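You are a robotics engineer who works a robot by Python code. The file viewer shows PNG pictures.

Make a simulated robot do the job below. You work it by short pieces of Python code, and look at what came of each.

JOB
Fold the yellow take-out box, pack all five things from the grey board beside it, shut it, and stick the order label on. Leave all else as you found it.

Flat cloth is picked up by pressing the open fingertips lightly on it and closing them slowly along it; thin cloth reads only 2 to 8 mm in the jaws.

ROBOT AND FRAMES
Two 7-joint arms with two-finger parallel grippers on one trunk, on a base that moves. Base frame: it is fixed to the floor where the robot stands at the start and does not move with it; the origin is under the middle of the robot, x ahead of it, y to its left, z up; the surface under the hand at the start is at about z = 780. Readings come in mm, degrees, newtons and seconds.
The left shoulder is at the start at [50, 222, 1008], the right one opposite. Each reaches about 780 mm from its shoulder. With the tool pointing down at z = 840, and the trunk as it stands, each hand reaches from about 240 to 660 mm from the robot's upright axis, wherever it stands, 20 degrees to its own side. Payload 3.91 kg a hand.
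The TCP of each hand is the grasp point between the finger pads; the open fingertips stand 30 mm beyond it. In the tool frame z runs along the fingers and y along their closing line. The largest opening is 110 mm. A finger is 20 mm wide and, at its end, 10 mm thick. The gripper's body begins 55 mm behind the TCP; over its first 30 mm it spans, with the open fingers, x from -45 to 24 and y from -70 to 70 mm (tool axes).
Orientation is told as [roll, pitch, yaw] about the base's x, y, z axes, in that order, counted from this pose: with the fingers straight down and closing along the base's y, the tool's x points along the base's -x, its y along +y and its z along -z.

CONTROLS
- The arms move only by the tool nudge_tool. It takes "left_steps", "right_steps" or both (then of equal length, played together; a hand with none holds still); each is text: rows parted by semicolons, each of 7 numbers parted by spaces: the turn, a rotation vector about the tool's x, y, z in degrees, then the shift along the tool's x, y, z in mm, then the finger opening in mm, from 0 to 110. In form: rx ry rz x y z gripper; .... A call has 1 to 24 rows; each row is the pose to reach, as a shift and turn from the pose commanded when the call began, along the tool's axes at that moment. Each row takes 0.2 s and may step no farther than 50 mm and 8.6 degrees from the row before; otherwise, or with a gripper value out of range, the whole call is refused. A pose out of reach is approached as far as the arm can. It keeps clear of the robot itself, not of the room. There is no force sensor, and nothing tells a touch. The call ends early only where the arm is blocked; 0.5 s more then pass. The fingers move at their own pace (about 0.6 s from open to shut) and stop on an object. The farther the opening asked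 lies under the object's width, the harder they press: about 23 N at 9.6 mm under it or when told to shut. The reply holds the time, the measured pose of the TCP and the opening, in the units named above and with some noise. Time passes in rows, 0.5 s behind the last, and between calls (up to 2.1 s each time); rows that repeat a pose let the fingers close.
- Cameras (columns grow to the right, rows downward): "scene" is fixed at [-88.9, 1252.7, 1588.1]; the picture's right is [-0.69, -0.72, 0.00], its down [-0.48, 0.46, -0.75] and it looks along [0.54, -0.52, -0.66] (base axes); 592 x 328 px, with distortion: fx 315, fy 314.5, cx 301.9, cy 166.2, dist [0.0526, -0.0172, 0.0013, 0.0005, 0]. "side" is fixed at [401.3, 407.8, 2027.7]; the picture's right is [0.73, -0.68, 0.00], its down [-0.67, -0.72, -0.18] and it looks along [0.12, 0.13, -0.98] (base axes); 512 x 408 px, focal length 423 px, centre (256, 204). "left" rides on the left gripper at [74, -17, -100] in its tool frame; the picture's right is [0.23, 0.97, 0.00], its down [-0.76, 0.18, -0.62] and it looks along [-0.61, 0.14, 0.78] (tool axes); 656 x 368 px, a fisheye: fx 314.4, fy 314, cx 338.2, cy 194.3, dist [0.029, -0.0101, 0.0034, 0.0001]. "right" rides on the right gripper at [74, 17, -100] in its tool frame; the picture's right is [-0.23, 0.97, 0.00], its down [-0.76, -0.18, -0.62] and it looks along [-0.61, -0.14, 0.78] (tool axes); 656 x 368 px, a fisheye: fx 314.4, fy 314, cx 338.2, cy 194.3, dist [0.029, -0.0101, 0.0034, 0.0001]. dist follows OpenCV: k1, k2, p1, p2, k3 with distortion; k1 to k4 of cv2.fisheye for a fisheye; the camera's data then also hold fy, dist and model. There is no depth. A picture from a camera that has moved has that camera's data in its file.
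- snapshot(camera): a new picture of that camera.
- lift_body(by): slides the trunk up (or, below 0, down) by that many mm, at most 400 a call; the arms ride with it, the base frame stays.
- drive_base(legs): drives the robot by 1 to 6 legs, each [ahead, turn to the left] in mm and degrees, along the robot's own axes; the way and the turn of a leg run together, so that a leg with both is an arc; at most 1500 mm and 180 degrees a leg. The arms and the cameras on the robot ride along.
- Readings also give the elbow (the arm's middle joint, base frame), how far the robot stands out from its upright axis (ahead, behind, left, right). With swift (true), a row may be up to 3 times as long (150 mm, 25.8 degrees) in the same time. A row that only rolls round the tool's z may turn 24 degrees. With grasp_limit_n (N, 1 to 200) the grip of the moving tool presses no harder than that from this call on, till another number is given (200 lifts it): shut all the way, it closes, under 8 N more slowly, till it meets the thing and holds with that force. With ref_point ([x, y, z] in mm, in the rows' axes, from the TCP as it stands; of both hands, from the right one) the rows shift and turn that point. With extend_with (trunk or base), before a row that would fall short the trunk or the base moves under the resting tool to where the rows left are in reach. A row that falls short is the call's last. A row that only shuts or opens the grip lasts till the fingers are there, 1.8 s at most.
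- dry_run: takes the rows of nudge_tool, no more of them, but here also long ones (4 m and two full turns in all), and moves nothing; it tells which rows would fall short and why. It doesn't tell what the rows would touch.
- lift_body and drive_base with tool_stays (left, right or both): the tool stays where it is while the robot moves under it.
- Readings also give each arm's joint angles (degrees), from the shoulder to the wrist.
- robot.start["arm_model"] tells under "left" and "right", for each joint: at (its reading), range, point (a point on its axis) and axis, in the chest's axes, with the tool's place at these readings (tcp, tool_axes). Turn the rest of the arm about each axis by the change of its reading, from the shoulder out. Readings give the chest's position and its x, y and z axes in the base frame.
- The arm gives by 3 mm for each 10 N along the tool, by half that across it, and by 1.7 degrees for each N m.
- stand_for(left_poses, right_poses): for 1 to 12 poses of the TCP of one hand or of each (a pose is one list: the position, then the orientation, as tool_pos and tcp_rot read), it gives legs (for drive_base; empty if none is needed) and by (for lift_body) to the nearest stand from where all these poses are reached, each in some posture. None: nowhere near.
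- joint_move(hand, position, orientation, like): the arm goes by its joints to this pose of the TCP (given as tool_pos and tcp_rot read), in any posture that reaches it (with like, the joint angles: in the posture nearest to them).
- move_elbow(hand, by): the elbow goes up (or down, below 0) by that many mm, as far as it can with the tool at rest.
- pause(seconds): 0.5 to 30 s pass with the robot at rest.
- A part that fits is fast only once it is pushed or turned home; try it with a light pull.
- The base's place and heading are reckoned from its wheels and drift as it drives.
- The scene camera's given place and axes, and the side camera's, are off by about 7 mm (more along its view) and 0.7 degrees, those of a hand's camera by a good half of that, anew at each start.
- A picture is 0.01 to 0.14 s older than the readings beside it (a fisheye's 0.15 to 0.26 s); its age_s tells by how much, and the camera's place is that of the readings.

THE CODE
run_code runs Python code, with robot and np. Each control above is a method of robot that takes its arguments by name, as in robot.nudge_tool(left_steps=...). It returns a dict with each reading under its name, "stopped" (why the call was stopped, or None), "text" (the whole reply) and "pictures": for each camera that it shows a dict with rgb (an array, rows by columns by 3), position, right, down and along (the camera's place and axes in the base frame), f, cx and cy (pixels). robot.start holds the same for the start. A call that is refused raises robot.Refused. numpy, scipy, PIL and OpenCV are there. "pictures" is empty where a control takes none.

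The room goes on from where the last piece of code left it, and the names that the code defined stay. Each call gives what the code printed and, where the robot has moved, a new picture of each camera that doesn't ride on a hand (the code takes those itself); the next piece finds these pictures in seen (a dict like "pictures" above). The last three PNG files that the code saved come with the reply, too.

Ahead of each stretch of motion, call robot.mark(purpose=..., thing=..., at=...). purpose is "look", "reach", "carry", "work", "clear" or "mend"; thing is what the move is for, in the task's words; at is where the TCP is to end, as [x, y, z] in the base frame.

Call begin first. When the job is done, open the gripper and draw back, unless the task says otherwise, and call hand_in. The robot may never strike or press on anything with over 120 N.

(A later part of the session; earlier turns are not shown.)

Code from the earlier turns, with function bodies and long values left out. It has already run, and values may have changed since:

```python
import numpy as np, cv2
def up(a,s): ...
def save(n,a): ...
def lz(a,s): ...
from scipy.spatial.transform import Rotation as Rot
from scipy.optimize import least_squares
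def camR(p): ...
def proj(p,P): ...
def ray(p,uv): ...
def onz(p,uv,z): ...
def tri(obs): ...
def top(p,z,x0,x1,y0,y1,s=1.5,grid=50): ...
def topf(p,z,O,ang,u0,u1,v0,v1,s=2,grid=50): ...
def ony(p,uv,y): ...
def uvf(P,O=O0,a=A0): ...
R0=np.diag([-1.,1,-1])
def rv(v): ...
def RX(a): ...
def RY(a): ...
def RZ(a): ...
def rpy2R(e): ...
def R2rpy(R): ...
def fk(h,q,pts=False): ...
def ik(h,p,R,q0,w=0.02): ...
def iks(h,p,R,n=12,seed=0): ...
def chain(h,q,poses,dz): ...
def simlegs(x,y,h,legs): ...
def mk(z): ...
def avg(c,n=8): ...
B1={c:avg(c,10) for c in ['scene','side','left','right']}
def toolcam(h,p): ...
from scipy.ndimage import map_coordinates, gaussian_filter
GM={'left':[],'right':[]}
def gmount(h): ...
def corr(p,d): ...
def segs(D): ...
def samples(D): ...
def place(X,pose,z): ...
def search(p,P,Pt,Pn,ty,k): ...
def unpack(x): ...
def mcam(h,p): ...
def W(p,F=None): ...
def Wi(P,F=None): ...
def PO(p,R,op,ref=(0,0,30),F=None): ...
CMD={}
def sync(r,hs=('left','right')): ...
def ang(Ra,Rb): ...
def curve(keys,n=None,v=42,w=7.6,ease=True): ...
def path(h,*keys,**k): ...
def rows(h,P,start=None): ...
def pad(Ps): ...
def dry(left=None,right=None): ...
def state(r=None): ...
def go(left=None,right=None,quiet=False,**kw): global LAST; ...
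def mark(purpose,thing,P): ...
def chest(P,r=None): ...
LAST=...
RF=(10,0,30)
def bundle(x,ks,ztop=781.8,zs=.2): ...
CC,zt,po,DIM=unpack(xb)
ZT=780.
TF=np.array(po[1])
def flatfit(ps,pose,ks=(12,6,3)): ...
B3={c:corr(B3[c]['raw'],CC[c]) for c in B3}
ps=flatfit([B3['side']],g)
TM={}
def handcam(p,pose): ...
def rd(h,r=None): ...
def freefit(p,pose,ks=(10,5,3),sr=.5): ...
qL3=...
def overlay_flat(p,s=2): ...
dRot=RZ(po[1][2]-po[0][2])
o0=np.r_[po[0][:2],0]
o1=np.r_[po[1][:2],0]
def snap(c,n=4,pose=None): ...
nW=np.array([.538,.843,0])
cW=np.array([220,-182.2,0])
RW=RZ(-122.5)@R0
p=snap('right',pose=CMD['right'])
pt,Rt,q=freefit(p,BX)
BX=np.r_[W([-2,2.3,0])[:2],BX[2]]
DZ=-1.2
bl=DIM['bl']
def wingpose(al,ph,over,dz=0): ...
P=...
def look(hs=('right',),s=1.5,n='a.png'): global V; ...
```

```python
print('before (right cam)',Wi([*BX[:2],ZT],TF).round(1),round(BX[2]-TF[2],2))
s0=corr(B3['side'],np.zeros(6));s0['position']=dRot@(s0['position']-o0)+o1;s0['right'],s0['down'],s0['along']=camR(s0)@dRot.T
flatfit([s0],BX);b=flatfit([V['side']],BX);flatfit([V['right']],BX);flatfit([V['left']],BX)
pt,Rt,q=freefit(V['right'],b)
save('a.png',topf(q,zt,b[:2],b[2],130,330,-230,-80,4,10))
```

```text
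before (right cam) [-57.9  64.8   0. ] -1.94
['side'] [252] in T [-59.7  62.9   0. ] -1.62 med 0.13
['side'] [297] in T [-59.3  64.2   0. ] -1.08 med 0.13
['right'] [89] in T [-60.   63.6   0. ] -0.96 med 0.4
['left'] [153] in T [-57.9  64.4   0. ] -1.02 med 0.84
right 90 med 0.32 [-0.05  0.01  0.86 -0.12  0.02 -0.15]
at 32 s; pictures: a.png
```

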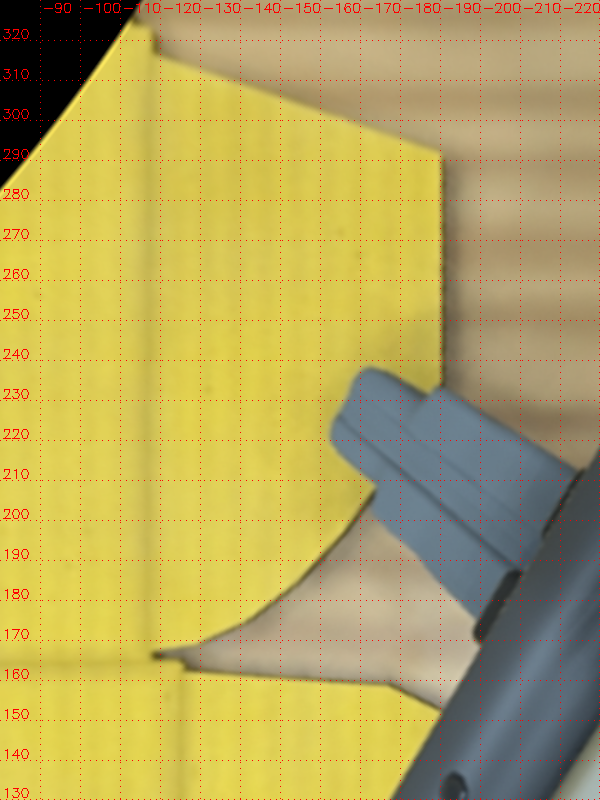

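```python
BX=b.copy()
save('a.png',topf(V['side'],780,BX[:2],BX[2],-220,-60,-320,0,3.5,20))
RN=(0,-55,30)
RFW=lambda ph: RY(-ph)@RZ(-90)@R0
a_=DIM['a'];H_=DIM['Hf']
Rp=PO((-a_-H_-8,-100,-8),RFW(9),110,RN)
PR=path('right',PO((150,-190,70),RY(-12)@RZ(-105)@R0@RY(30),20),PO((-110,-125,70),RFW(9),100),PO((-a_-H_-12,-100,25),RFW(9),110,RN),Rp)
cL=Wi(CMD['left'][0]+CMD['left'][1]@RF);print(cL)
Lv=PO((cL[0]+1.5,cL[1]-3,-4),RZ(TF[2]-BX[2])@RY(-5)@R0,90,RF)
# rock about the touching edge
PL=[PO(cL+(np.array([cL[0]+1.5,cL[1]-3,-4])-cL)*min(1,k/2),RZ(TF[2]-BX[2])@RY(-30+25*k/7)@R0,90,RF) for k in range(1,8)]
dry(PL,PR)
```

```text
[-19.77543173  82.33519301  -4.88550535]
dry 13 right hand would fall short: row 11, 12, 13 (row 11: joint 4 at its end (1 is at the shoulder); short by 14.0 mm and 0.0 degrees; the last pose is in reach with the trunk moved by -100.0 mm; with extend_with the robot looks for a place from which the rows are in reach)
at 32 s; pictures: scene, side, a.png
```

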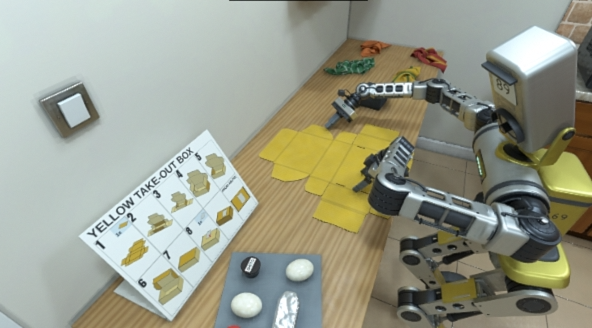

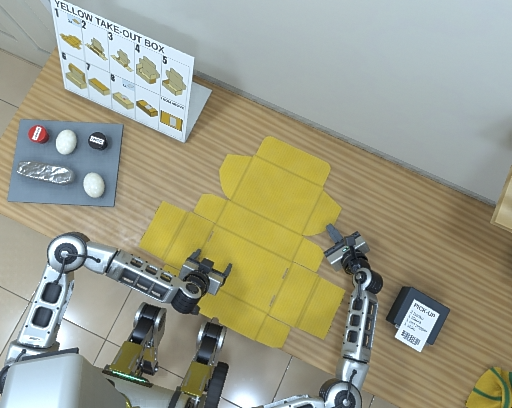

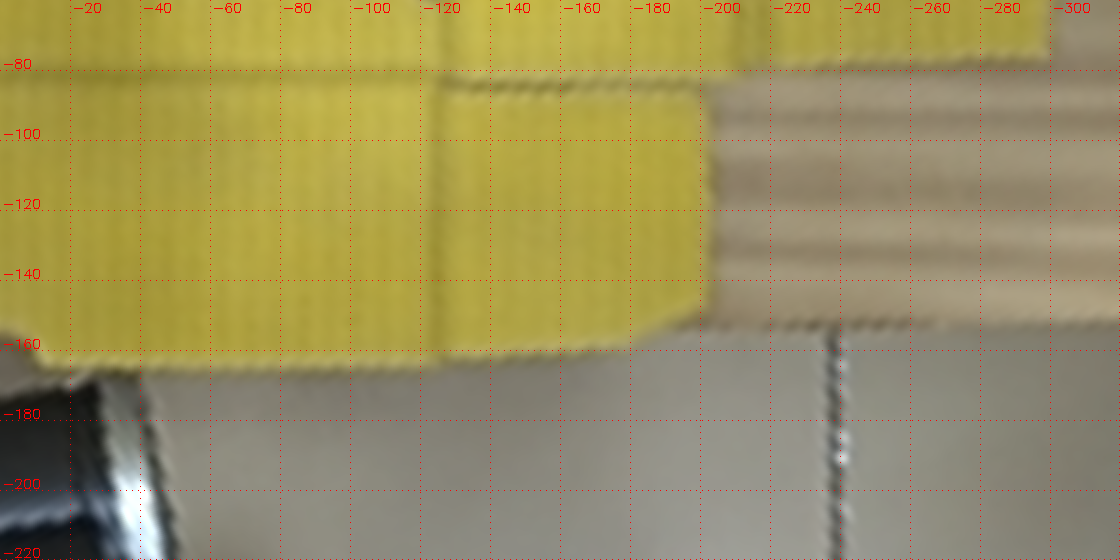

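```python
RFW=lambda ph,ti=27: RY(-ph)@RX(ti)@RZ(-90)@R0
vF=-85
Rp=PO((-a_-H_-7,vF,-6),RFW(9),110,RN)
PR=path('right',PO((140,-190,65),RY(-20)@RX(45)@RZ(-95)@R0,25),PO((-110,-110,65),RFW(9),100),PO((-a_-H_-10,vF,25),RFW(9),110,RN),Rp)
def frontrows(z0):
    out=[];d0=-z0
    for th,over,d,ph in [(0,-2,d0,9),(0,2.5,d0,9),(4,3.5,d0,9),(10,4,d0,9),(18,4.5,d0,9),(27,5,d0,10),(36,5,d0,12),(45,5,d0+1,15),(55,4,15,15),(67,2,24,13),(78,0,30,9)]:
        E=np.array([-a_-H_*np.cos(np.radians(th)),vF,H_*np.sin(np.radians(th))])
        out.append(PO(E+[over,0,0]+d*np.array([np.sin(np.radians(ph)),0,-np.cos(np.radians(ph))]),RFW(ph),110,RN))
    for u in (-82,-70,-61,-57): out.append(PO((u,vF,49),RFW(6),110,RN))
    return out
PF=frontrows(-7)
print('far tip low corner',Wi(Rp[0]+Rp[1]@[-10,55,30]).round(1),Wi(Rp[0]+Rp[1]@[10,55,30]).round(1),'near',Wi(Rp[0]+Rp[1]@[-10,-55,30]).round(1),Wi(Rp[0]+Rp[1]@[10,-55,30]).round(1))
dry(PL,PR);dry(PL,PR+PF)
```

```text
far tip low corner [-61.8 -93.9   6.7] [-63.2 -76.1  15.7] near [-170.5  -93.9  -10.5] [-171.9  -76.1   -1.5]
dry 15 every row is in reach
dry 30 every row is in reach
at 32 s; pictures: scene, side
```

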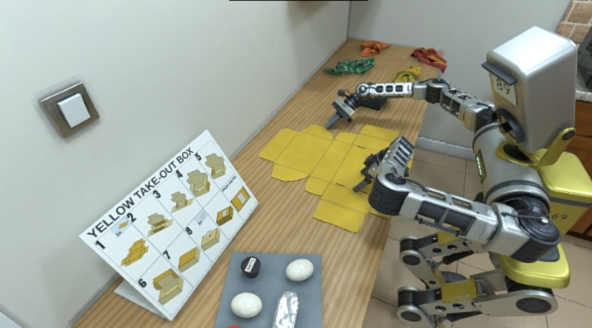

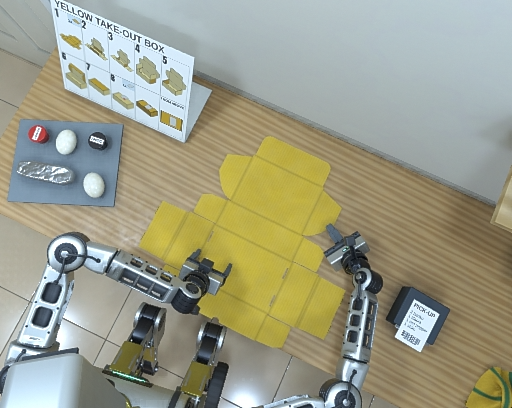

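```python
Rp=PO((-a_-H_-6,vF,-9),RFW(9),110,RN)
PR=path('right',PO((140,-190,65),RY(-20)@RX(45)@RZ(-95)@R0,25),PO((-110,-110,65),RFW(9),100),PO((-a_-H_-10,vF,25),RFW(9),110,RN),Rp)
mark('reach','yellow take-out box (front wall)',Rp);go(PL,PR)
look()
p=handcam(V['right'],CMD['right']);bR=flatfit([p],BX);flatfit([V['side']],BX);flatfit([V['left']],BX)
pt,Rt,q=freefit(p,BX);print('nose',Wi(pt+Rt@RN).round(1),'cmd',Wi(CMD['right'][0]+CMD['right'][1]@RN).round(1))
```

```text
>> ["left joints allow a turn about the tool's z of: [60.0, -280.0]", "right joints allow a turn about the tool's z of: [210.0, -130.0]"]
t 36.1 rows 15
l tip [-8.3 80.8  3.8] off [-0.   1.3  6.9] rot [-0.  -0.  -0.2] op 89.8 q [94, -1, -96, 81, -90, 84, -107] elb [-139.  347.  246.]
r tip [-115.9  -86.    -0.5] off [-0.  -1.1 -0.2] rot [ 0.3  0.1 -0.2] op 110.0 q [74, 97, -84, 143, -88, 55, -38] elb [-318. -415.  230.]
['right'] [37] in T [-58.2  65.2   0. ] -0.89 med 0.47
['side'] [298] in T [-59.2  64.    0. ] -1.06 med 0.14
['left'] [84] in T [-58.3  64.5   0. ] -1.16 med 0.23
right 37 med 0.17 [-1.11  1.81  0.86 -0.31  0.02 -0.21]
nose [-171.4  -85.7   -9.7] cmd [-170.2  -85.    -9. ]
at 36 s; pictures: scene, side, a.png
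```

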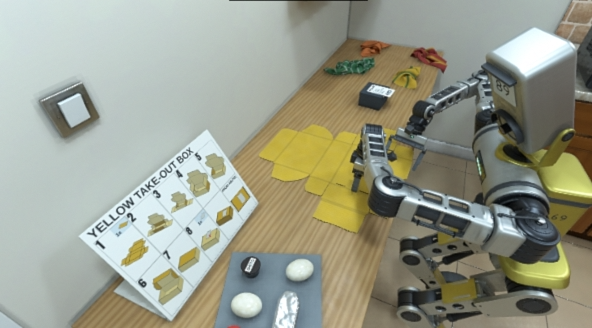

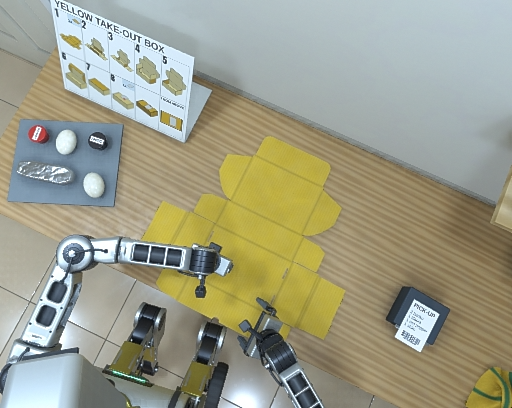

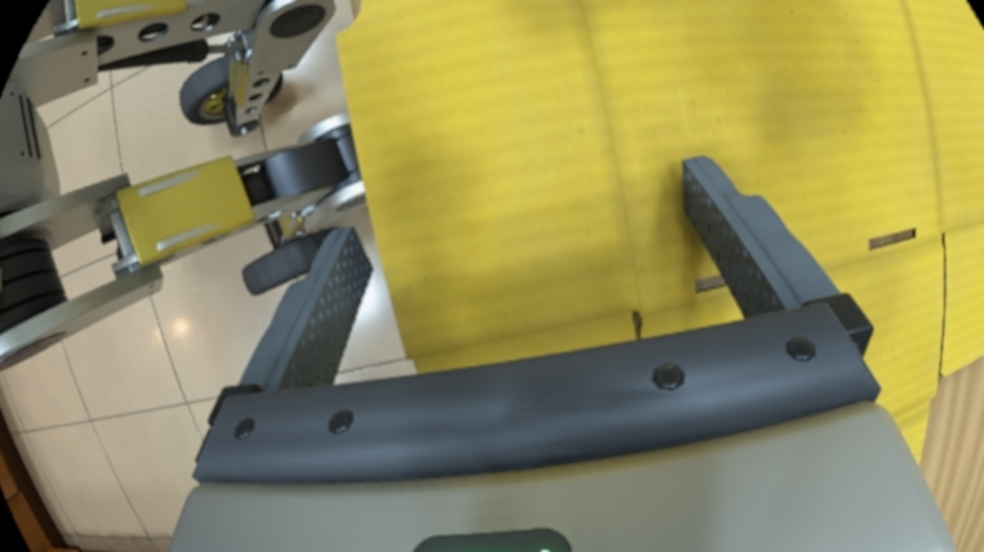

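```python
BXs=BX.copy();BX=np.r_[W([1.1,.5,0])[:2],BX[2]]
PF=frontrows(-9);BX=BXs
mark('work','yellow take-out box (fold the front wall)',PF[-1]);go(right=PF)
look(('right','left'),1.2)
```

```text
>> ["right joints allow a turn about the tool's z of: [210.0, -120.0]"]
t 39.5 rows 15
l tip [-5.9 79.1  2.8] off [ 2.1 -0.5  5.9] rot [ 0.1 -0.6  0.5] op 90.1 q [94, -1, -96, 80, -90, 83, -107] elb [-138.  344.  246.]
r tip [ -3.1 -83.9  55.3] off [-1.8  0.5  0.6] rot [ 0.1  0.4 -0.1] op 110.0 q [84, 78, -79, 116, -74, 72, -44] elb [-224. -387.  223.]
at 40 s; pictures: scene, side, a.png
```

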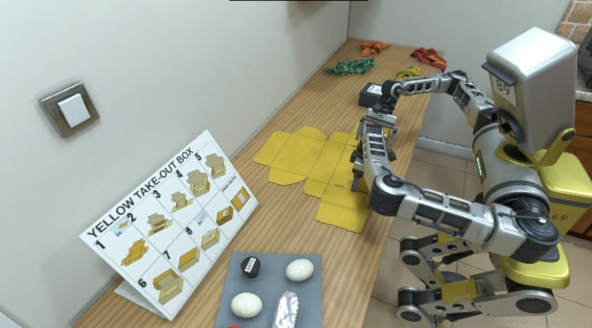

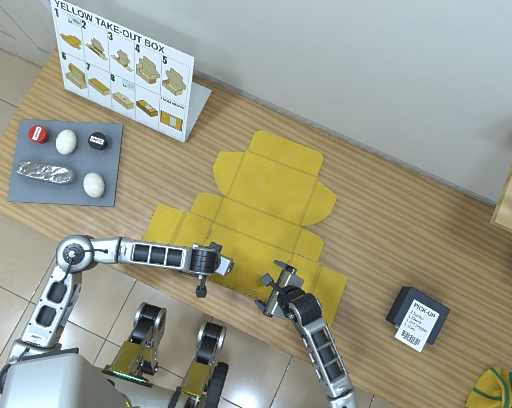

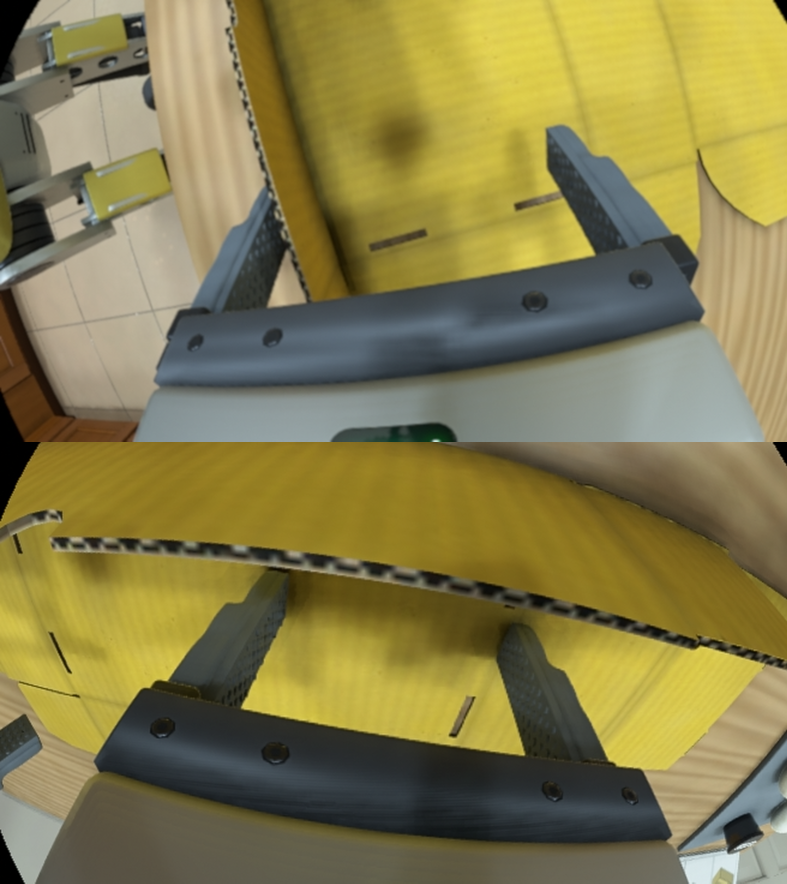

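```python
from matplotlib.path import Path as MPath
```

```text
Traceback (most recent call last):
  File "code27", line 2, in <module>
    from matplotlib.path import Path as MPath
ModuleNotFoundError: No module named 'matplotlib'
at 40 s; pictures: none, as the robot has not moved
```

```python
g=type('o',(),DIM);TH=1.6
a_,b_,be_,H_=g.a,g.b,g.be,g.Hf;bu_=g.a+g.Hb
def mir(P,su=1,sv=1): return [(su*u,sv*v) for u,v in P]
ear=[(84.5,be_),(84.5,g.ev),(g.e2,g.ev),(g.e1,g.ev1),(g.e3,be_)]
wing=[(166.5,g.bl),(169.5,129),(174,139),(180.5,149),(190,159.5),(200.5,169),(g.w1,g.wv),(g.w2,g.wv),(g.w3,g.bl)]
# name: parent, hinge point, hinge axis, polygon, free edges
PAN={'base':(None,None,None,[(-a_,-b_),(-a_,b_),(a_,b_),(a_,-b_)],[]),
 'F':('base',(-a_,0),(0,1,0),[(-a_,-be_),(-a_-H_,-be_),(-a_-H_,-12),(-a_-H_+9,0),(-a_-H_,12),(-a_-H_,be_),(-a_,be_)],[1,4]),
 'B':('base',(a_,0),(0,-1,0),[(a_,-be_),(bu_,-be_),(bu_,be_),(a_,be_)],[]),
 'lid':('B',(bu_,0),(0,-1,0),[(bu_,-g.bl),(g.lu,-g.bl),(g.lu,g.bl),(bu_,g.bl)],[]),
 'tuck':('lid',(g.lu,0),(0,-1,0),[(g.lu,-g.bt),(g.tu-16,-g.bt),(g.tu-5,-g.bt+5),(g.tu,-g.bt+16),(g.tu,g.bt-16),(g.tu-5,g.bt-5),(g.tu-16,g.bt),(g.lu,g.bt)],[0,3,6])}
for n,sg in (('L',1),('R',-1)):
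    ax=(sg,0,0)
    PAN['eF'+n]=('F',(0,sg*be_),ax,mir(ear,-1,sg),[0,1,2,3]);PAN['eB'+n]=('B',(0,sg*be_),ax,mir(ear,1,sg),[0,1,2,3])
    PAN['w'+n]=('lid',(0,sg*g.bl),ax,mir(wing,1,sg),[2,3,4,5,6,7])
    PAN['S'+n]=('base',(0,sg*b_),ax,mir([(-83,b_),(-83,210.5),(83,210.5),(83,b_)],1,sg),[0,2])
    PAN['r'+n]=('S'+n,(0,sg*210.5),ax,mir([(-80,210.5),(-80,218.3),(80,218.3),(80,210.5)],1,sg),[])
    PAN['I'+n]=('r'+n,(0,sg*218.3),ax,mir([(-g.ai0,218.3),(-g.ai1,g.iv),(g.ai1,g.iv),(g.ai0,218.3)],1,sg),[0,1,2])
ANG={k:0. for k in PAN if k!='base'}
def frames(An):
    T={'base':(np.eye(3),np.array([0,0,TH/2]))}
    for k,(pa,hp,ax,_,_) in PAN.items():
        if pa:
            R,t=T[pa];Ri=rv(np.array(ax)*An[k]);h=np.array([*hp,0.]);T[k]=(R@Ri,t+R@(h-Ri@h))
    return T
def pt3(k,uv,An=None,w=0):
    R,t=frames(An or ANG)[k];return R@np.array([uv[0],uv[1],w],float)+t
def body(pose):
    R=RZ(pose[2]);t=np.array([pose[0],pose[1],ZT])
    if len(pose)>3: R=R@RY(pose[5])@RX(pose[4]);t=t+[0,0,pose[3]]
    return R,t
ES=[]
for k,(pa,hp,ax,poly,fr) in PAN.items():
    poly=np.array(poly,float);cen=poly.mean(0)
    ed=[(poly[i],poly[(i+1)%len(poly)],'e') for i in fr]
    if pa and k[0] not in 'rI':
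        on=[q for q in poly if (abs(q[0]-hp[0])<.1 if ax[1] else abs(q[1]-hp[1])<.1)]
        ed.append((on[0],on[-1],'c'))
    for p,q,ty in ed:
        L=np.linalg.norm(q-p);d=(q-p)/L;n=np.array([-d[1],d[0]]);n*=np.sign(n@(p-cen));m=max(1,int(L/9))
        for t in (np.arange(m)+.5)/m: ES.append((k,p+(q-p)*t,d,n,ty))
EK=np.array([e[0] for e in ES]);EP=np.array([[*e[1],0] for e in ES]);ED=np.array([[*e[2],0] for e in ES]);EN=np.array([[*e[3],0] for e in ES]);ET=np.array([e[4] for e in ES])
def edges3(pose,An,cam,full=False):
    Rb,tb=body(pose);T=frames(An);P=np.zeros((len(ES),3));Dd=P.copy();Nn=P.copy();TT={}
    for k,(R,t) in T.items():
        R=Rb@R;t=Rb@t+tb;TT[k]=(R,t);m=EK==k
        if m.any():
            X=EP[m]@R.T+t;sg=np.sign((cam-X[0])@R[:,2]);P[m]=X+sg*TH/2*R[:,2];Dd[m]=ED[m]@R.T;Nn[m]=EN[m]@R.T
    if not full: return P
    vis=np.ones(len(P),bool)
    for k,(R,t) in TT.items():
        c=R.T@(cam-t);X=(P-t)@R;s=c[2]/(c[2]-X[:,2]+1e-9);Q=c+(X-c)*s[:,None];dist=(1-s)*np.linalg.norm(X-c,axis=1)
        poly=np.array(PAN[k][3],np.float32)
        for i in np.where((s>0)&(dist>4)&(EK!=k)&vis)[0]:
            if cv2.pointPolygonTest(poly,(float(Q[i,0]),float(Q[i,1])),False)>0: vis[i]=False
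    return P,Dd,Nn,vis
def search3(p,P,Dd,Nn,vis,k):
    im=p['rgb'].astype(float);Y=(im[...,0]+im[...,1])/2-im[...,2];Lm=im[...,0]+im[...,1];Yn=Y/(Lm/2+10)
    uv=proj(p,P);t=proj(p,P+Dd)-uv;t/=np.linalg.norm(t,axis=1,keepdims=True)+1e-9;n=np.c_[-t[:,1],t[:,0]];dn=((proj(p,P+Nn)-uv)*n).sum(1);n*=np.sign(dn)[:,None]
    fr=(P-p['position'])@p['along']>5;s=np.arange(-k-3,k+3.01,.25);ok=np.abs(s)<=k;out=[]
    for i in np.where(vis&fr)[0]:
        c=uv[i]+s[:,None,None]*n[i]+np.array([-2,-1,0,1,2])[None,:,None]*t[i]
        if c.min()<1 or c[...,0].max()>im.shape[1]-2 or c[...,1].max()>im.shape[0]-2: continue
        f=lambda I: map_coordinates(I,[c[...,1],c[...,0]],order=1).mean(1)
        yn=f(Yn);l=f(Lm)
        if ET[i]=='e' or (yn.min()<.45):
            y=f(Y);gq=-np.gradient(gaussian_filter(y,3));gq=np.where(np.roll(yn,10)>.55,np.abs(gq)*np.where(gq>0,1,.5),0);j=np.argmax(np.where(ok,gq,-9))
            if gq[j]<1.6: continue
            if ET[i]=='c' and not(.2<yn[j+10]<.5 and l[j+10]>200): continue
        else:
            gq=gaussian_filter(l,9)-gaussian_filter(l,3);j=np.argmax(np.where(ok,gq,-9))
            if gq[j]<2.5: continue
        if abs(s[j])>=k: continue
        out.append((i,*(uv[i]+s[j]*n[i]),*n[i]))
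    return np.array(out).reshape(-1,5)
def fit(ps,free,pose=None,An=None,ks=(14,8,4,2.5),fixpose=False,pts=(),store=True):
    "pts: (picture, panel, (u,v), pixel) picked by hand"
    global BX,ANG
    pose=np.array(BX if pose is None else pose,float);An=dict(An or ANG);npo=len(pose)
    def un(y):
        A2=dict(An)
        for k,v in zip(free,y[npo:]):
            for kk in k.split('='): A2[kk]=v
        return y[:npo],A2
    y=np.r_[pose,[An[k.split('=')[0]] for k in free]];y0=y.copy();w=np.r_[np.full(npo,30 if fixpose else .02),np.full(len(free),.03)]
    for k in ((None,) if pts else ())+tuple(ks):
        po_,A2=un(y);M=[search3(p,*edges3(po_,A2,p['position'],True),k if p['name'] in GM else max(1.5,k/3)) if k else np.zeros((0,5)) for p in ps]
        def f(y):
            po_,A2=un(y);Rb,tb=body(po_)
            o=[((proj(p,edges3(po_,A2,p['position'])[m[:,0].astype(int)])-m[:,1:3])*m[:,3:5]).sum(1)/(.9 if p['name'] in GM else .4) for p,m in zip(ps,M) if len(m)]
            o+=[(proj(p,Rb@pt3(kk,q,A2)+tb)[0]-px)/2 for p,kk,q,px in pts]
            return np.concatenate(o+[(y-y0)*w])
        s=least_squares(f,y,loss='cauchy' if k and k<10 else 'soft_l1',diff_step=None);y=s.x
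    po_,A2=un(y);cnt={k:sum(int((EK[m[:,0].astype(int)]==k.split('=')[-1]).sum()) for m in M) for k in free}
    print([p['name'][:2] for p in ps],[len(m) for m in M],'T',Wi([*po_[:2],ZT],TF)[:2].round(1),round(po_[2]-TF[2],2),po_[3:].round(1),{k:(round(float(v),1),cnt[k]) for k,v in zip(free,y[npo:])},'med',np.median(abs(s.fun)).round(2))
    if store: BX=po_[:3].copy();ANG=A2
    return po_,A2
def ov(p,s=1.5,pose=None,An=None,crop=None):
    im=lz(p['rgb'],s).copy();P,_,_,vis=edges3(BX if pose is None else pose,An or ANG,p['position'],True);vis&=(P-p['position'])@p['along']>0
    for u,t in zip(proj(p,P[vis]),ET[vis]):
        if abs(u).max()<3000: cv2.circle(im,tuple(((u+.5)*s).astype(int).tolist()),1,(255,0,0) if t=='e' else (0,0,255),-1)
    if crop: im=im[int(crop[1]*s):int(crop[3]*s),int(crop[0]*s):int(crop[2]*s)]
    return im
def stack(ims):
    w=max(i.shape[1] for i in ims);return np.vstack([np.pad(i,((0,0),(0,w-i.shape[1]),(0,0))) for i in ims])
ANG['F']=100
BX=flatfit([V['side']],[*W([12,5,0])[:2],BX[2]+5],ks=(24,12,6,3))
fit([V['side'],V['scene'],V['right'],V['left']],['F','eFL','eFR'],ks=(40,20,8,4))
save('a.png',stack([ov(V['right'],1.2),ov(V['left'],1.2)]))
```

```text
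['side'] [250] in T [-45.6  66.3   0. ] 3.58 med 0.12
['si', 'sc', 'ri', 'le'] [285, 273, 86, 110] T [-45.4  66.5] 3.57 [] {'F': (94.0, 30), 'eFL': (-0.6, 19), 'eFR': (-2.2, 8)} med 0.6
at 40 s; pictures: a.png
```

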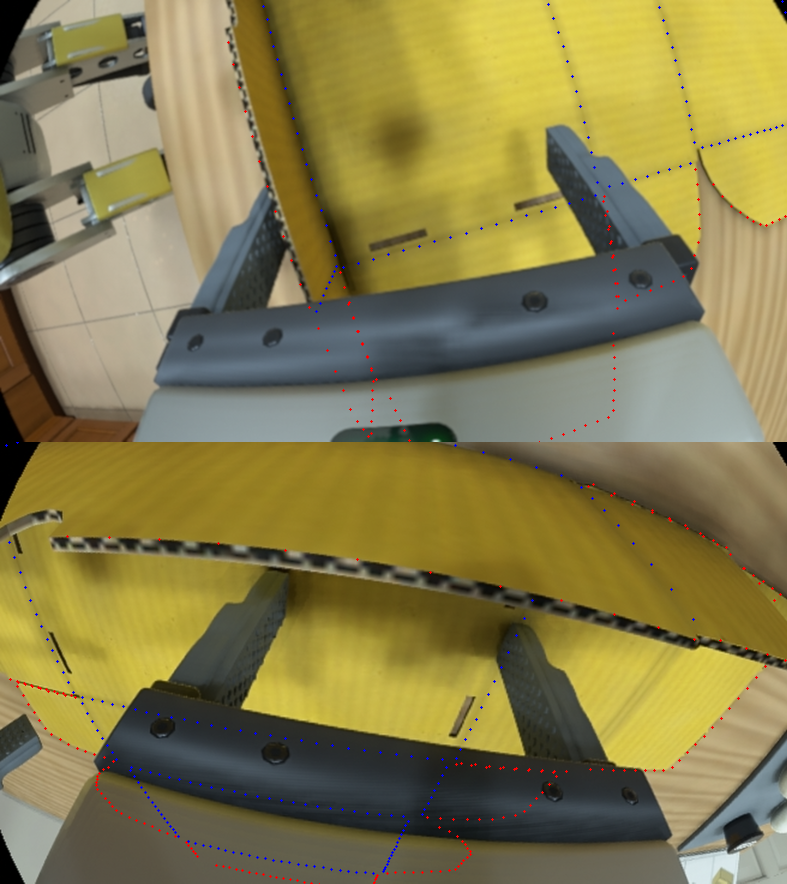

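```python
n0=Wi(CMD['right'][0]+CMD['right'][1]@RN);print(n0)
Rk=RZ(-BX[2])@CMD['right'][1]
P=path('right',PO((-56,n0[1],48),Rk,110,RN),v=8)
mark('work','yellow take-out box (crease the front wall)',P[-1]);go(right=P)
look()
fit([V['side'],V['scene'],V['right'],V['left']],['F','eFL','eFR'],An={**ANG,'F':108},ks=(40,20,8,4))
save('a.png',stack([ov(V['right'],1.2),ov(V['left'],1.2)]))
```

```text
[-76.61856669 -81.11706185  49.        ]
>> ["right joints allow a turn about the tool's z of: [220.0, -120.0]"]
t 40.6 rows 4
l tip [-13.7  77.9   2.8] off [ 2.  -0.6  5.9] rot [-0.1 -0.4  0.5] op 90.1 q [94, -1, -96, 80, -90, 83, -107] elb [-124.  352.  246.]
r tip [ -4.8 -86.4  54.3] off [-3.1 -0.8  0.6] rot [-0.1  0.4  0.1] op 110.0 q [84, 74, -79, 112, -75, 73, -46] elb [-256. -361.  222.]
['si', 'sc', 'ri', 'le'] [294, 273, 59, 99] T [-38.8  68.2] 6.27 [] {'F': (103.8, 24), 'eFL': (-1.2, 15), 'eFR': (-2.2, 0)} med 0.58
at 41 s; pictures: scene, side, a.png
```

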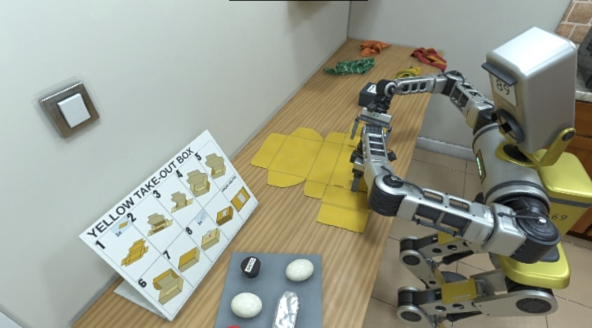

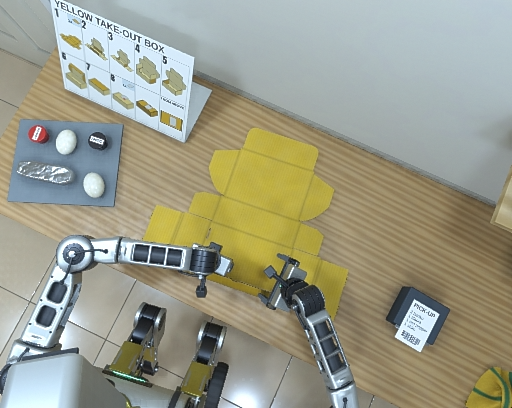

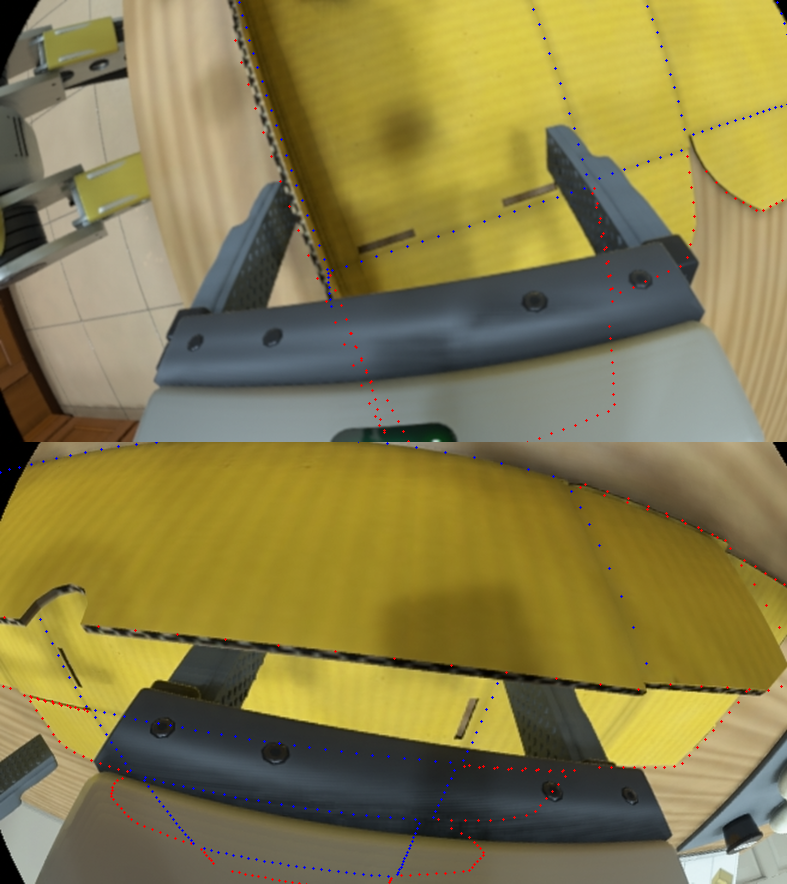

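```python
Rk=RZ(-BX[2])@CMD['right'][1];n0=Wi(CMD['right'][0]+CMD['right'][1]@RN);print(n0)
P=path('right',PO((-92,n0[1]-4,60),Rk,110,RN),PO((-96,n0[1]-25,100),Rk,105,RN),PO((-70,-150,112),RX(8)@Rk,90,RN),v=30)
mark('clear','yellow take-out box (front wall)',P[-1]);go(right=P)
look()
fit([V['side'],V['scene'],V['right'],V['left']],['F','eFL','eFR'],An={**ANG,'F':85},ks=(40,20,8,4))
save('a.png',stack([ov(V['right'],1.2),ov(V['left'],1.2)]))
```

```text
[-66.46668728 -79.40566023  48.        ]
>> ["right joints allow a turn about the tool's z of: [230.0, -110.0]"]
t 42.2 rows 6
l tip [-16.9  77.    2.8] off [ 1.8 -1.1  5.9] rot [-0.1 -0.3  0.4] op 90.1 q [94, -1, -96, 80, -90, 83, -107] elb [-114.  357.  246.]
r tip [ -15.4 -156.6  118.4] off [0.2 1.  1.6] rot [ 0.2 -0.3  0. ] op 90.0 q [86, 82, -73, 100, -60, 82, -61] elb [-316. -367.  229.]
['si', 'sc', 'ri', 'le'] [338, 287, 123, 89] T [-38.3  68.1] 6.56 [] {'F': (81.8, 46), 'eFL': (-7.3, 15), 'eFR': (-8.6, 27)} med 0.58
at 42 s; pictures: scene, side, a.png
```

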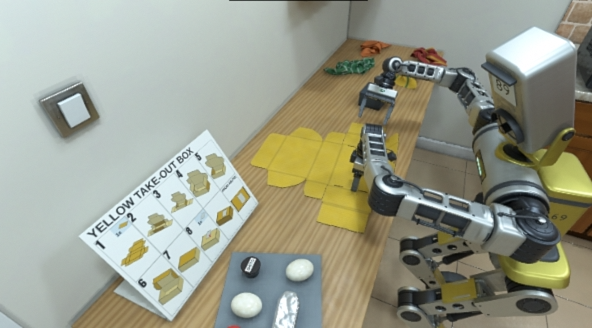

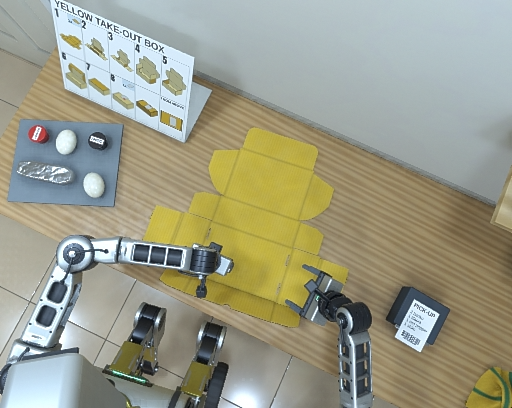

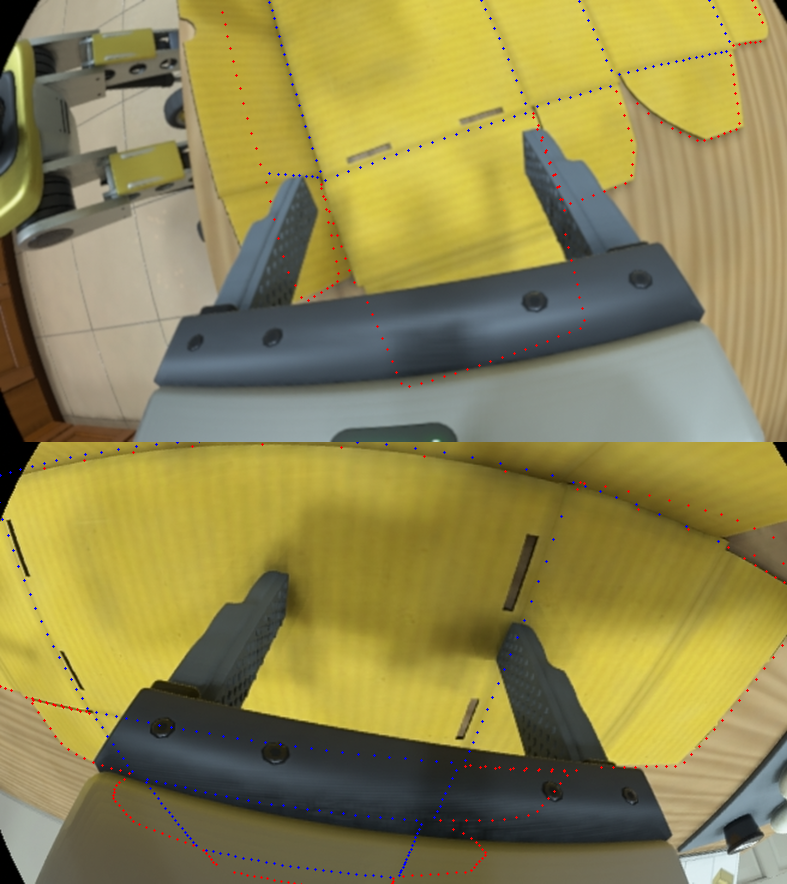

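```python
fit([V['side'],V['scene'],V['right'],V['left']],['F','eFL','eFR'],An={**ANG,'F':58,'eFL':0,'eFR':0},ks=(20,8,4))
save('a.png',stack([ov(V['right'],1.2),ov(V['side'],3,crop=(130,200,370,350))]))
```

```text
['si', 'sc', 'ri', 'le'] [377, 307, 139, 92] T [-38.2  67.7] 6.65 [] {'F': (51.3, 90), 'eFL': (-0.1, 25), 'eFR': (-0.4, 49)} med 0.6
at 42 s; pictures: a.png
```

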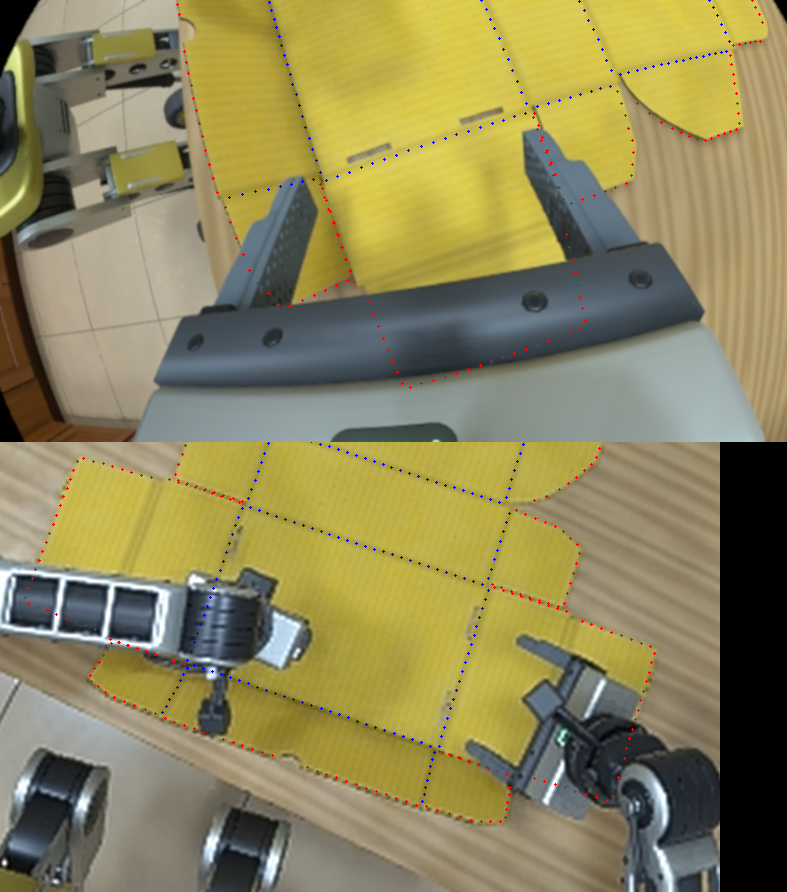

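```python
cL=Wi(CMD['left'][0]+CMD['left'][1]@RF);RkL=RZ(-BX[2])@CMD['left'][1];print(cL,R2rpy(RkL))
cL=cL+[1.5,-1,0]
PL=[PO(cL,RY(5)@RkL,90,RF)]+[PO(cL+[20,0,0],RY(5+k*4)@RkL,90,(-10,0,30)) for k in (1,2,3,4)]
OP=80;RN=(0,-OP/2,30);vF=-40
def fw(th,ph=0):
    t=np.radians(th)
    if th<=90: p=np.array([-a_-H_*np.cos(t)-.8*np.sin(t),vF,.8+H_*np.sin(t)-11])
    else: s=68;p=np.array([-a_-s*np.cos(t)-.8*np.sin(t),vF,.8+s*np.sin(t)+4])
    return PO(p,RFW(ph,25),OP,RN)
PR=path('right',PO((-130,-85,92),RFW(3,28),OP,RN),PO((-146,vF,62),RFW(0,25),OP,RN),PO((-139,vF,54),RFW(0,25),OP,RN),v=30)
PF1=[fw(t) for t in (51,58,67,76,84,90)];PF2=[fw(t) for t in (96,103,110,115)]
dry(PL,PR+PF1+PF2+[fw(t) for t in (125,140)])
mark('work','yellow take-out box (crease the front wall)',PF1[-1]);go(PL,PR+PF1)
look();fit([V['side'],V['scene'],V['right'],V['left']],['F'],An={**ANG,'F':90},ks=(20,8,4))
mark('work','yellow take-out box (crease the front wall)',PF2[-1]);go(right=PF2)
look();fit([V['side'],V['scene'],V['right'],V['left']],['F'],An={**ANG,'F':110},ks=(30,16,8,4))
save('a.png',stack([ov(V['right'],1.2),ov(V['left'],1.2)]))
```

```text
[-28.86104336  79.97503868  -4.        ] [ 0.         -5.         -6.65075606]
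dry 19 every row is in reach
>> ["left joints allow a turn about the tool's z of: [40.0, -320.0]", "right joints allow a turn about the tool's z of: [210.0, -130.0]"]
t 45.2 rows 13
l tip [-15.8  79.    5.9] off [ 0.9 -1.6  7.2] rot [ 1.1 -0.6  0.1] op 89.2 q [90, -9, -92, 54, -76, 96, -125] elb [-119.  319.  226.]
r tip [-44.  -41.   73.3] off [-1.8 -1.   0.7] rot [0.  0.  0.2] op 80.9 q [86, 67, -77, 113, -71, 81, -42] elb [-246. -333.  226.]
['si', 'sc', 'ri', 'le'] [292, 277, 90, 99] T [-37.8  67.8] 6.62 [] {'F': (89.3, 63)} med 0.6
>> ["right joints allow a turn about the tool's z of: [220.0, -130.0]"]
t 46.4 rows 4
l tip [-16.1  79.5   5.9] off [ 0.9 -1.1  7.2] rot [ 1.1 -0.5  0.3] op 89.3 q [90, -9, -92, 54, -76, 96, -125] elb [-119.  319.  226.]
r tip [-15.1 -40.2  68.1] off [-1.4 -0.2  1.7] rot [-0.   0.1  0. ] op 80.9 q [86, 63, -77, 106, -72, 81, -45] elb [-229. -320.  222.]
['si', 'sc', 'ri', 'le'] [313, 273, 79, 116] T [-36.6  68.5] 7.4 [] {'F': (111.9, 64)} med 0.59
at 46 s; pictures: scene, side, a.png
```

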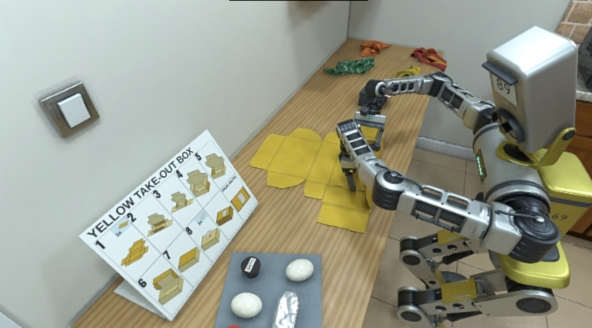

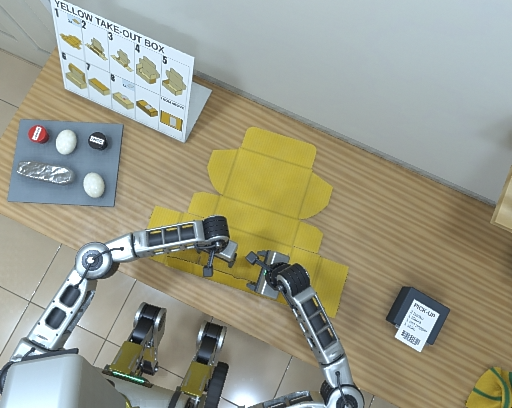

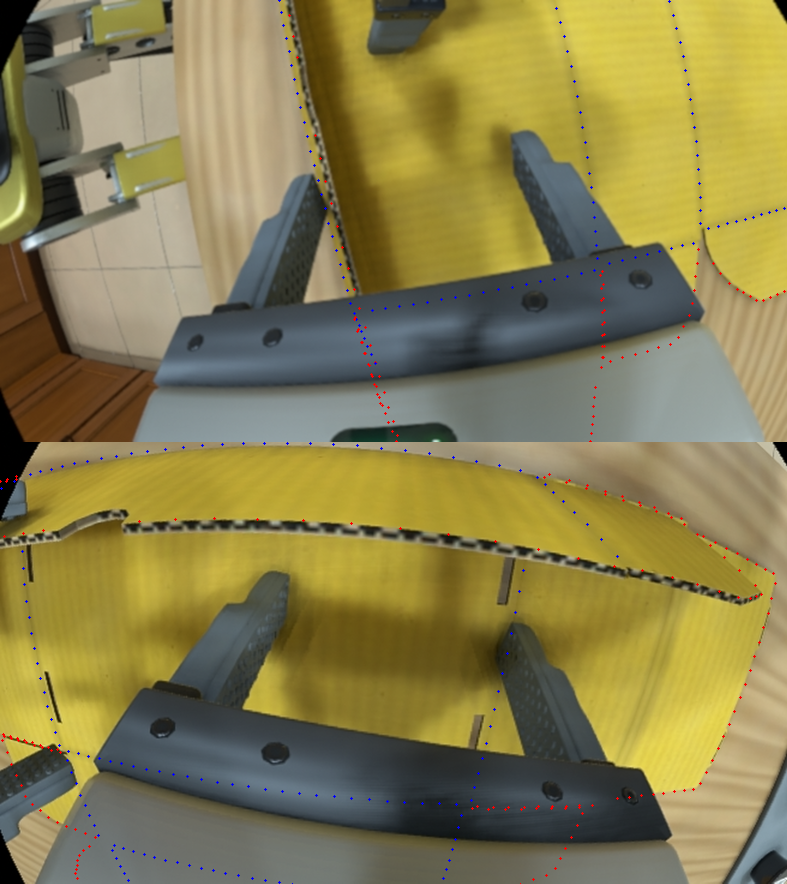

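```python
cL=Wi(CMD['left'][0]+CMD['left'][1]@[-10,0,30]);print(cL)
yL=TF[2]-BX[2]
PL=[PO(cL,RZ(yL)@RY(l)@R0,90,(-10,0,30)) for l in (17,19,21)]
PF3=[fw(t) for t in (118,124,130,136,140,143,143)]
dry(PL,PF3)
mark('work','yellow take-out box (crease the front wall)',PF3[-1]);go(PL,PF3)
look();fit([V['side'],V['scene'],V['right'],V['left']],['F'],An={**ANG,'F':139},ks=(30,16,8,4))
save('a.png',stack([ov(V['right'],1.2),ov(V['left'],1.2)]))
```

```text
[-7.98493442 78.50201491 -4.        ]
dry 7 every row is in reach
>> ["left joints allow a turn about the tool's z of: [40.0, -310.0]", "right joints allow a turn about the tool's z of: [220.0, -120.0]"]
t 48.0 rows 7
l tip [-16.4  80.2   6.6] off [0.7 0.5 7.1] rot [ 0.1 -0.3  0.1] op 89.4 q [89, -14, -92, 42, -74, 102, -131] elb [-125.  294.  222.]
r tip [  9.8 -41.1  49.8] off [-2.2 -1.1  4.1] rot [0.1 0.9 0. ] op 81.5 q [84, 58, -78, 98, -73, 81, -50] elb [-218. -306.  213.]
['si', 'sc', 'ri', 'le'] [292, 283, 69, 111] T [-36.4  68.8] 7.35 [] {'F': (139.0, 77)} med 0.57
at 48 s; pictures: scene, side, a.png
```

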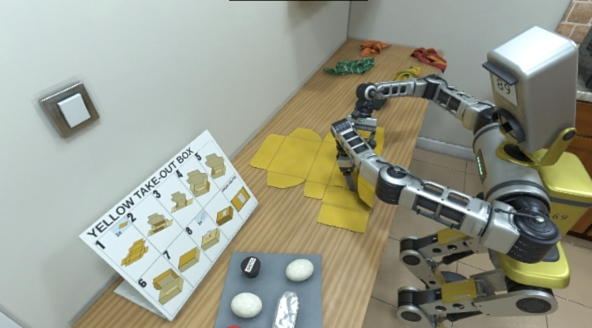

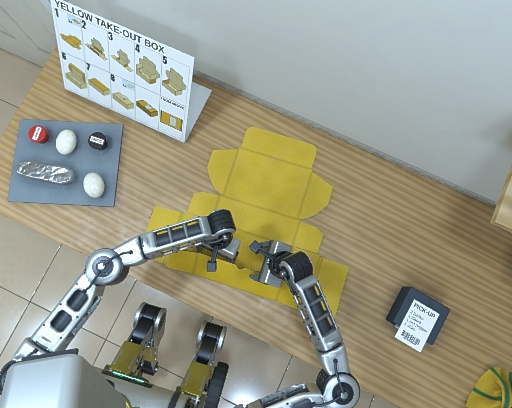

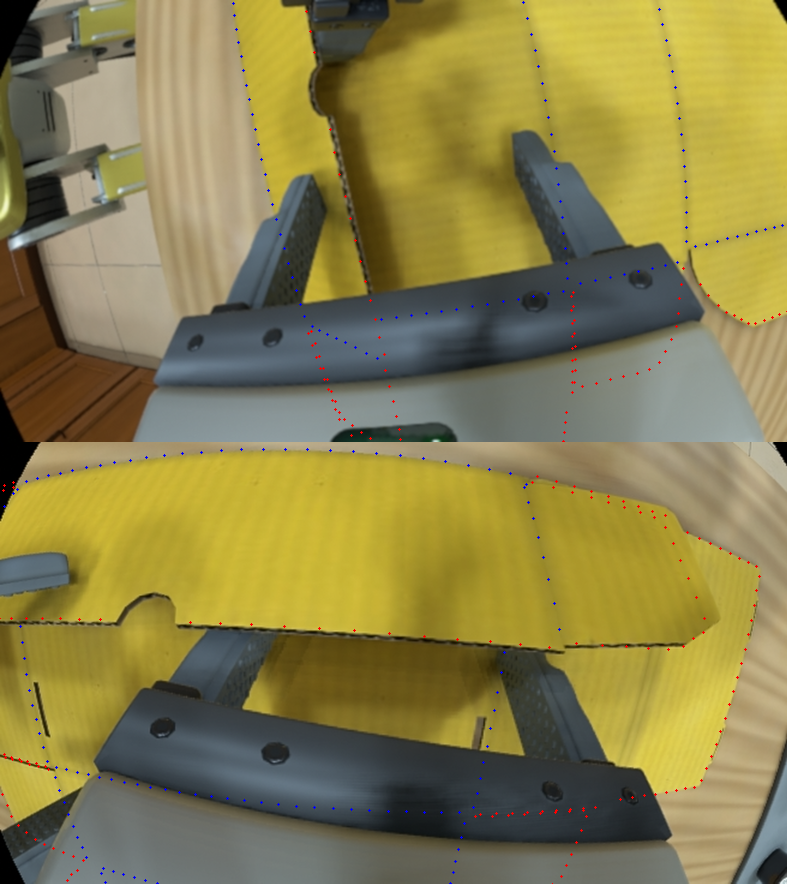

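```python
P=path('right',fw(120),fw(98),PO((-97,vF-8,84),RFW(0,26),OP,RN),PO((-90,-85,108),RFW(0,30),OP,RN),PO((-45,-150,112),RFW(0,38),60,RN),v=30)
mark('clear','yellow take-out box (front wall)',P[-1]);go(right=P)
look();fit([V['side'],V['scene'],V['right'],V['left']],['F','eFL','eFR'],An={**ANG,'F':72},ks=(40,20,8,4))
save('a.png',stack([ov(V['right'],1.2),ov(V['left'],1.2)]))
```

```text
>> ["right joints allow a turn about the tool's z of: [240.0, -100.0]"]
t 50.3 rows 8
l tip [-16.6  79.9   6.7] off [0.8 0.4 7.1] rot [ 0.1 -0.2  0.1] op 89.4 q [89, -14, -92, 43, -74, 102, -131] elb [-120.  293.  218.]
r tip [  -5.6 -151.6  112.2] off [-0.6 -1.6  0.2] rot [ 0.  -0.1 -0. ] op 59.6 q [85, 73, -73, 88, -56, 90, -70] elb [-282. -344.  225.]
['si', 'sc', 'ri', 'le'] [351, 285, 152, 105] T [-36.4  68.9] 7.38 [] {'F': (70.4, 119), 'eFL': (-0.3, 32), 'eFR': (-1.1, 40)} med 0.52
at 50 s; pictures: scene, side, a.png
```

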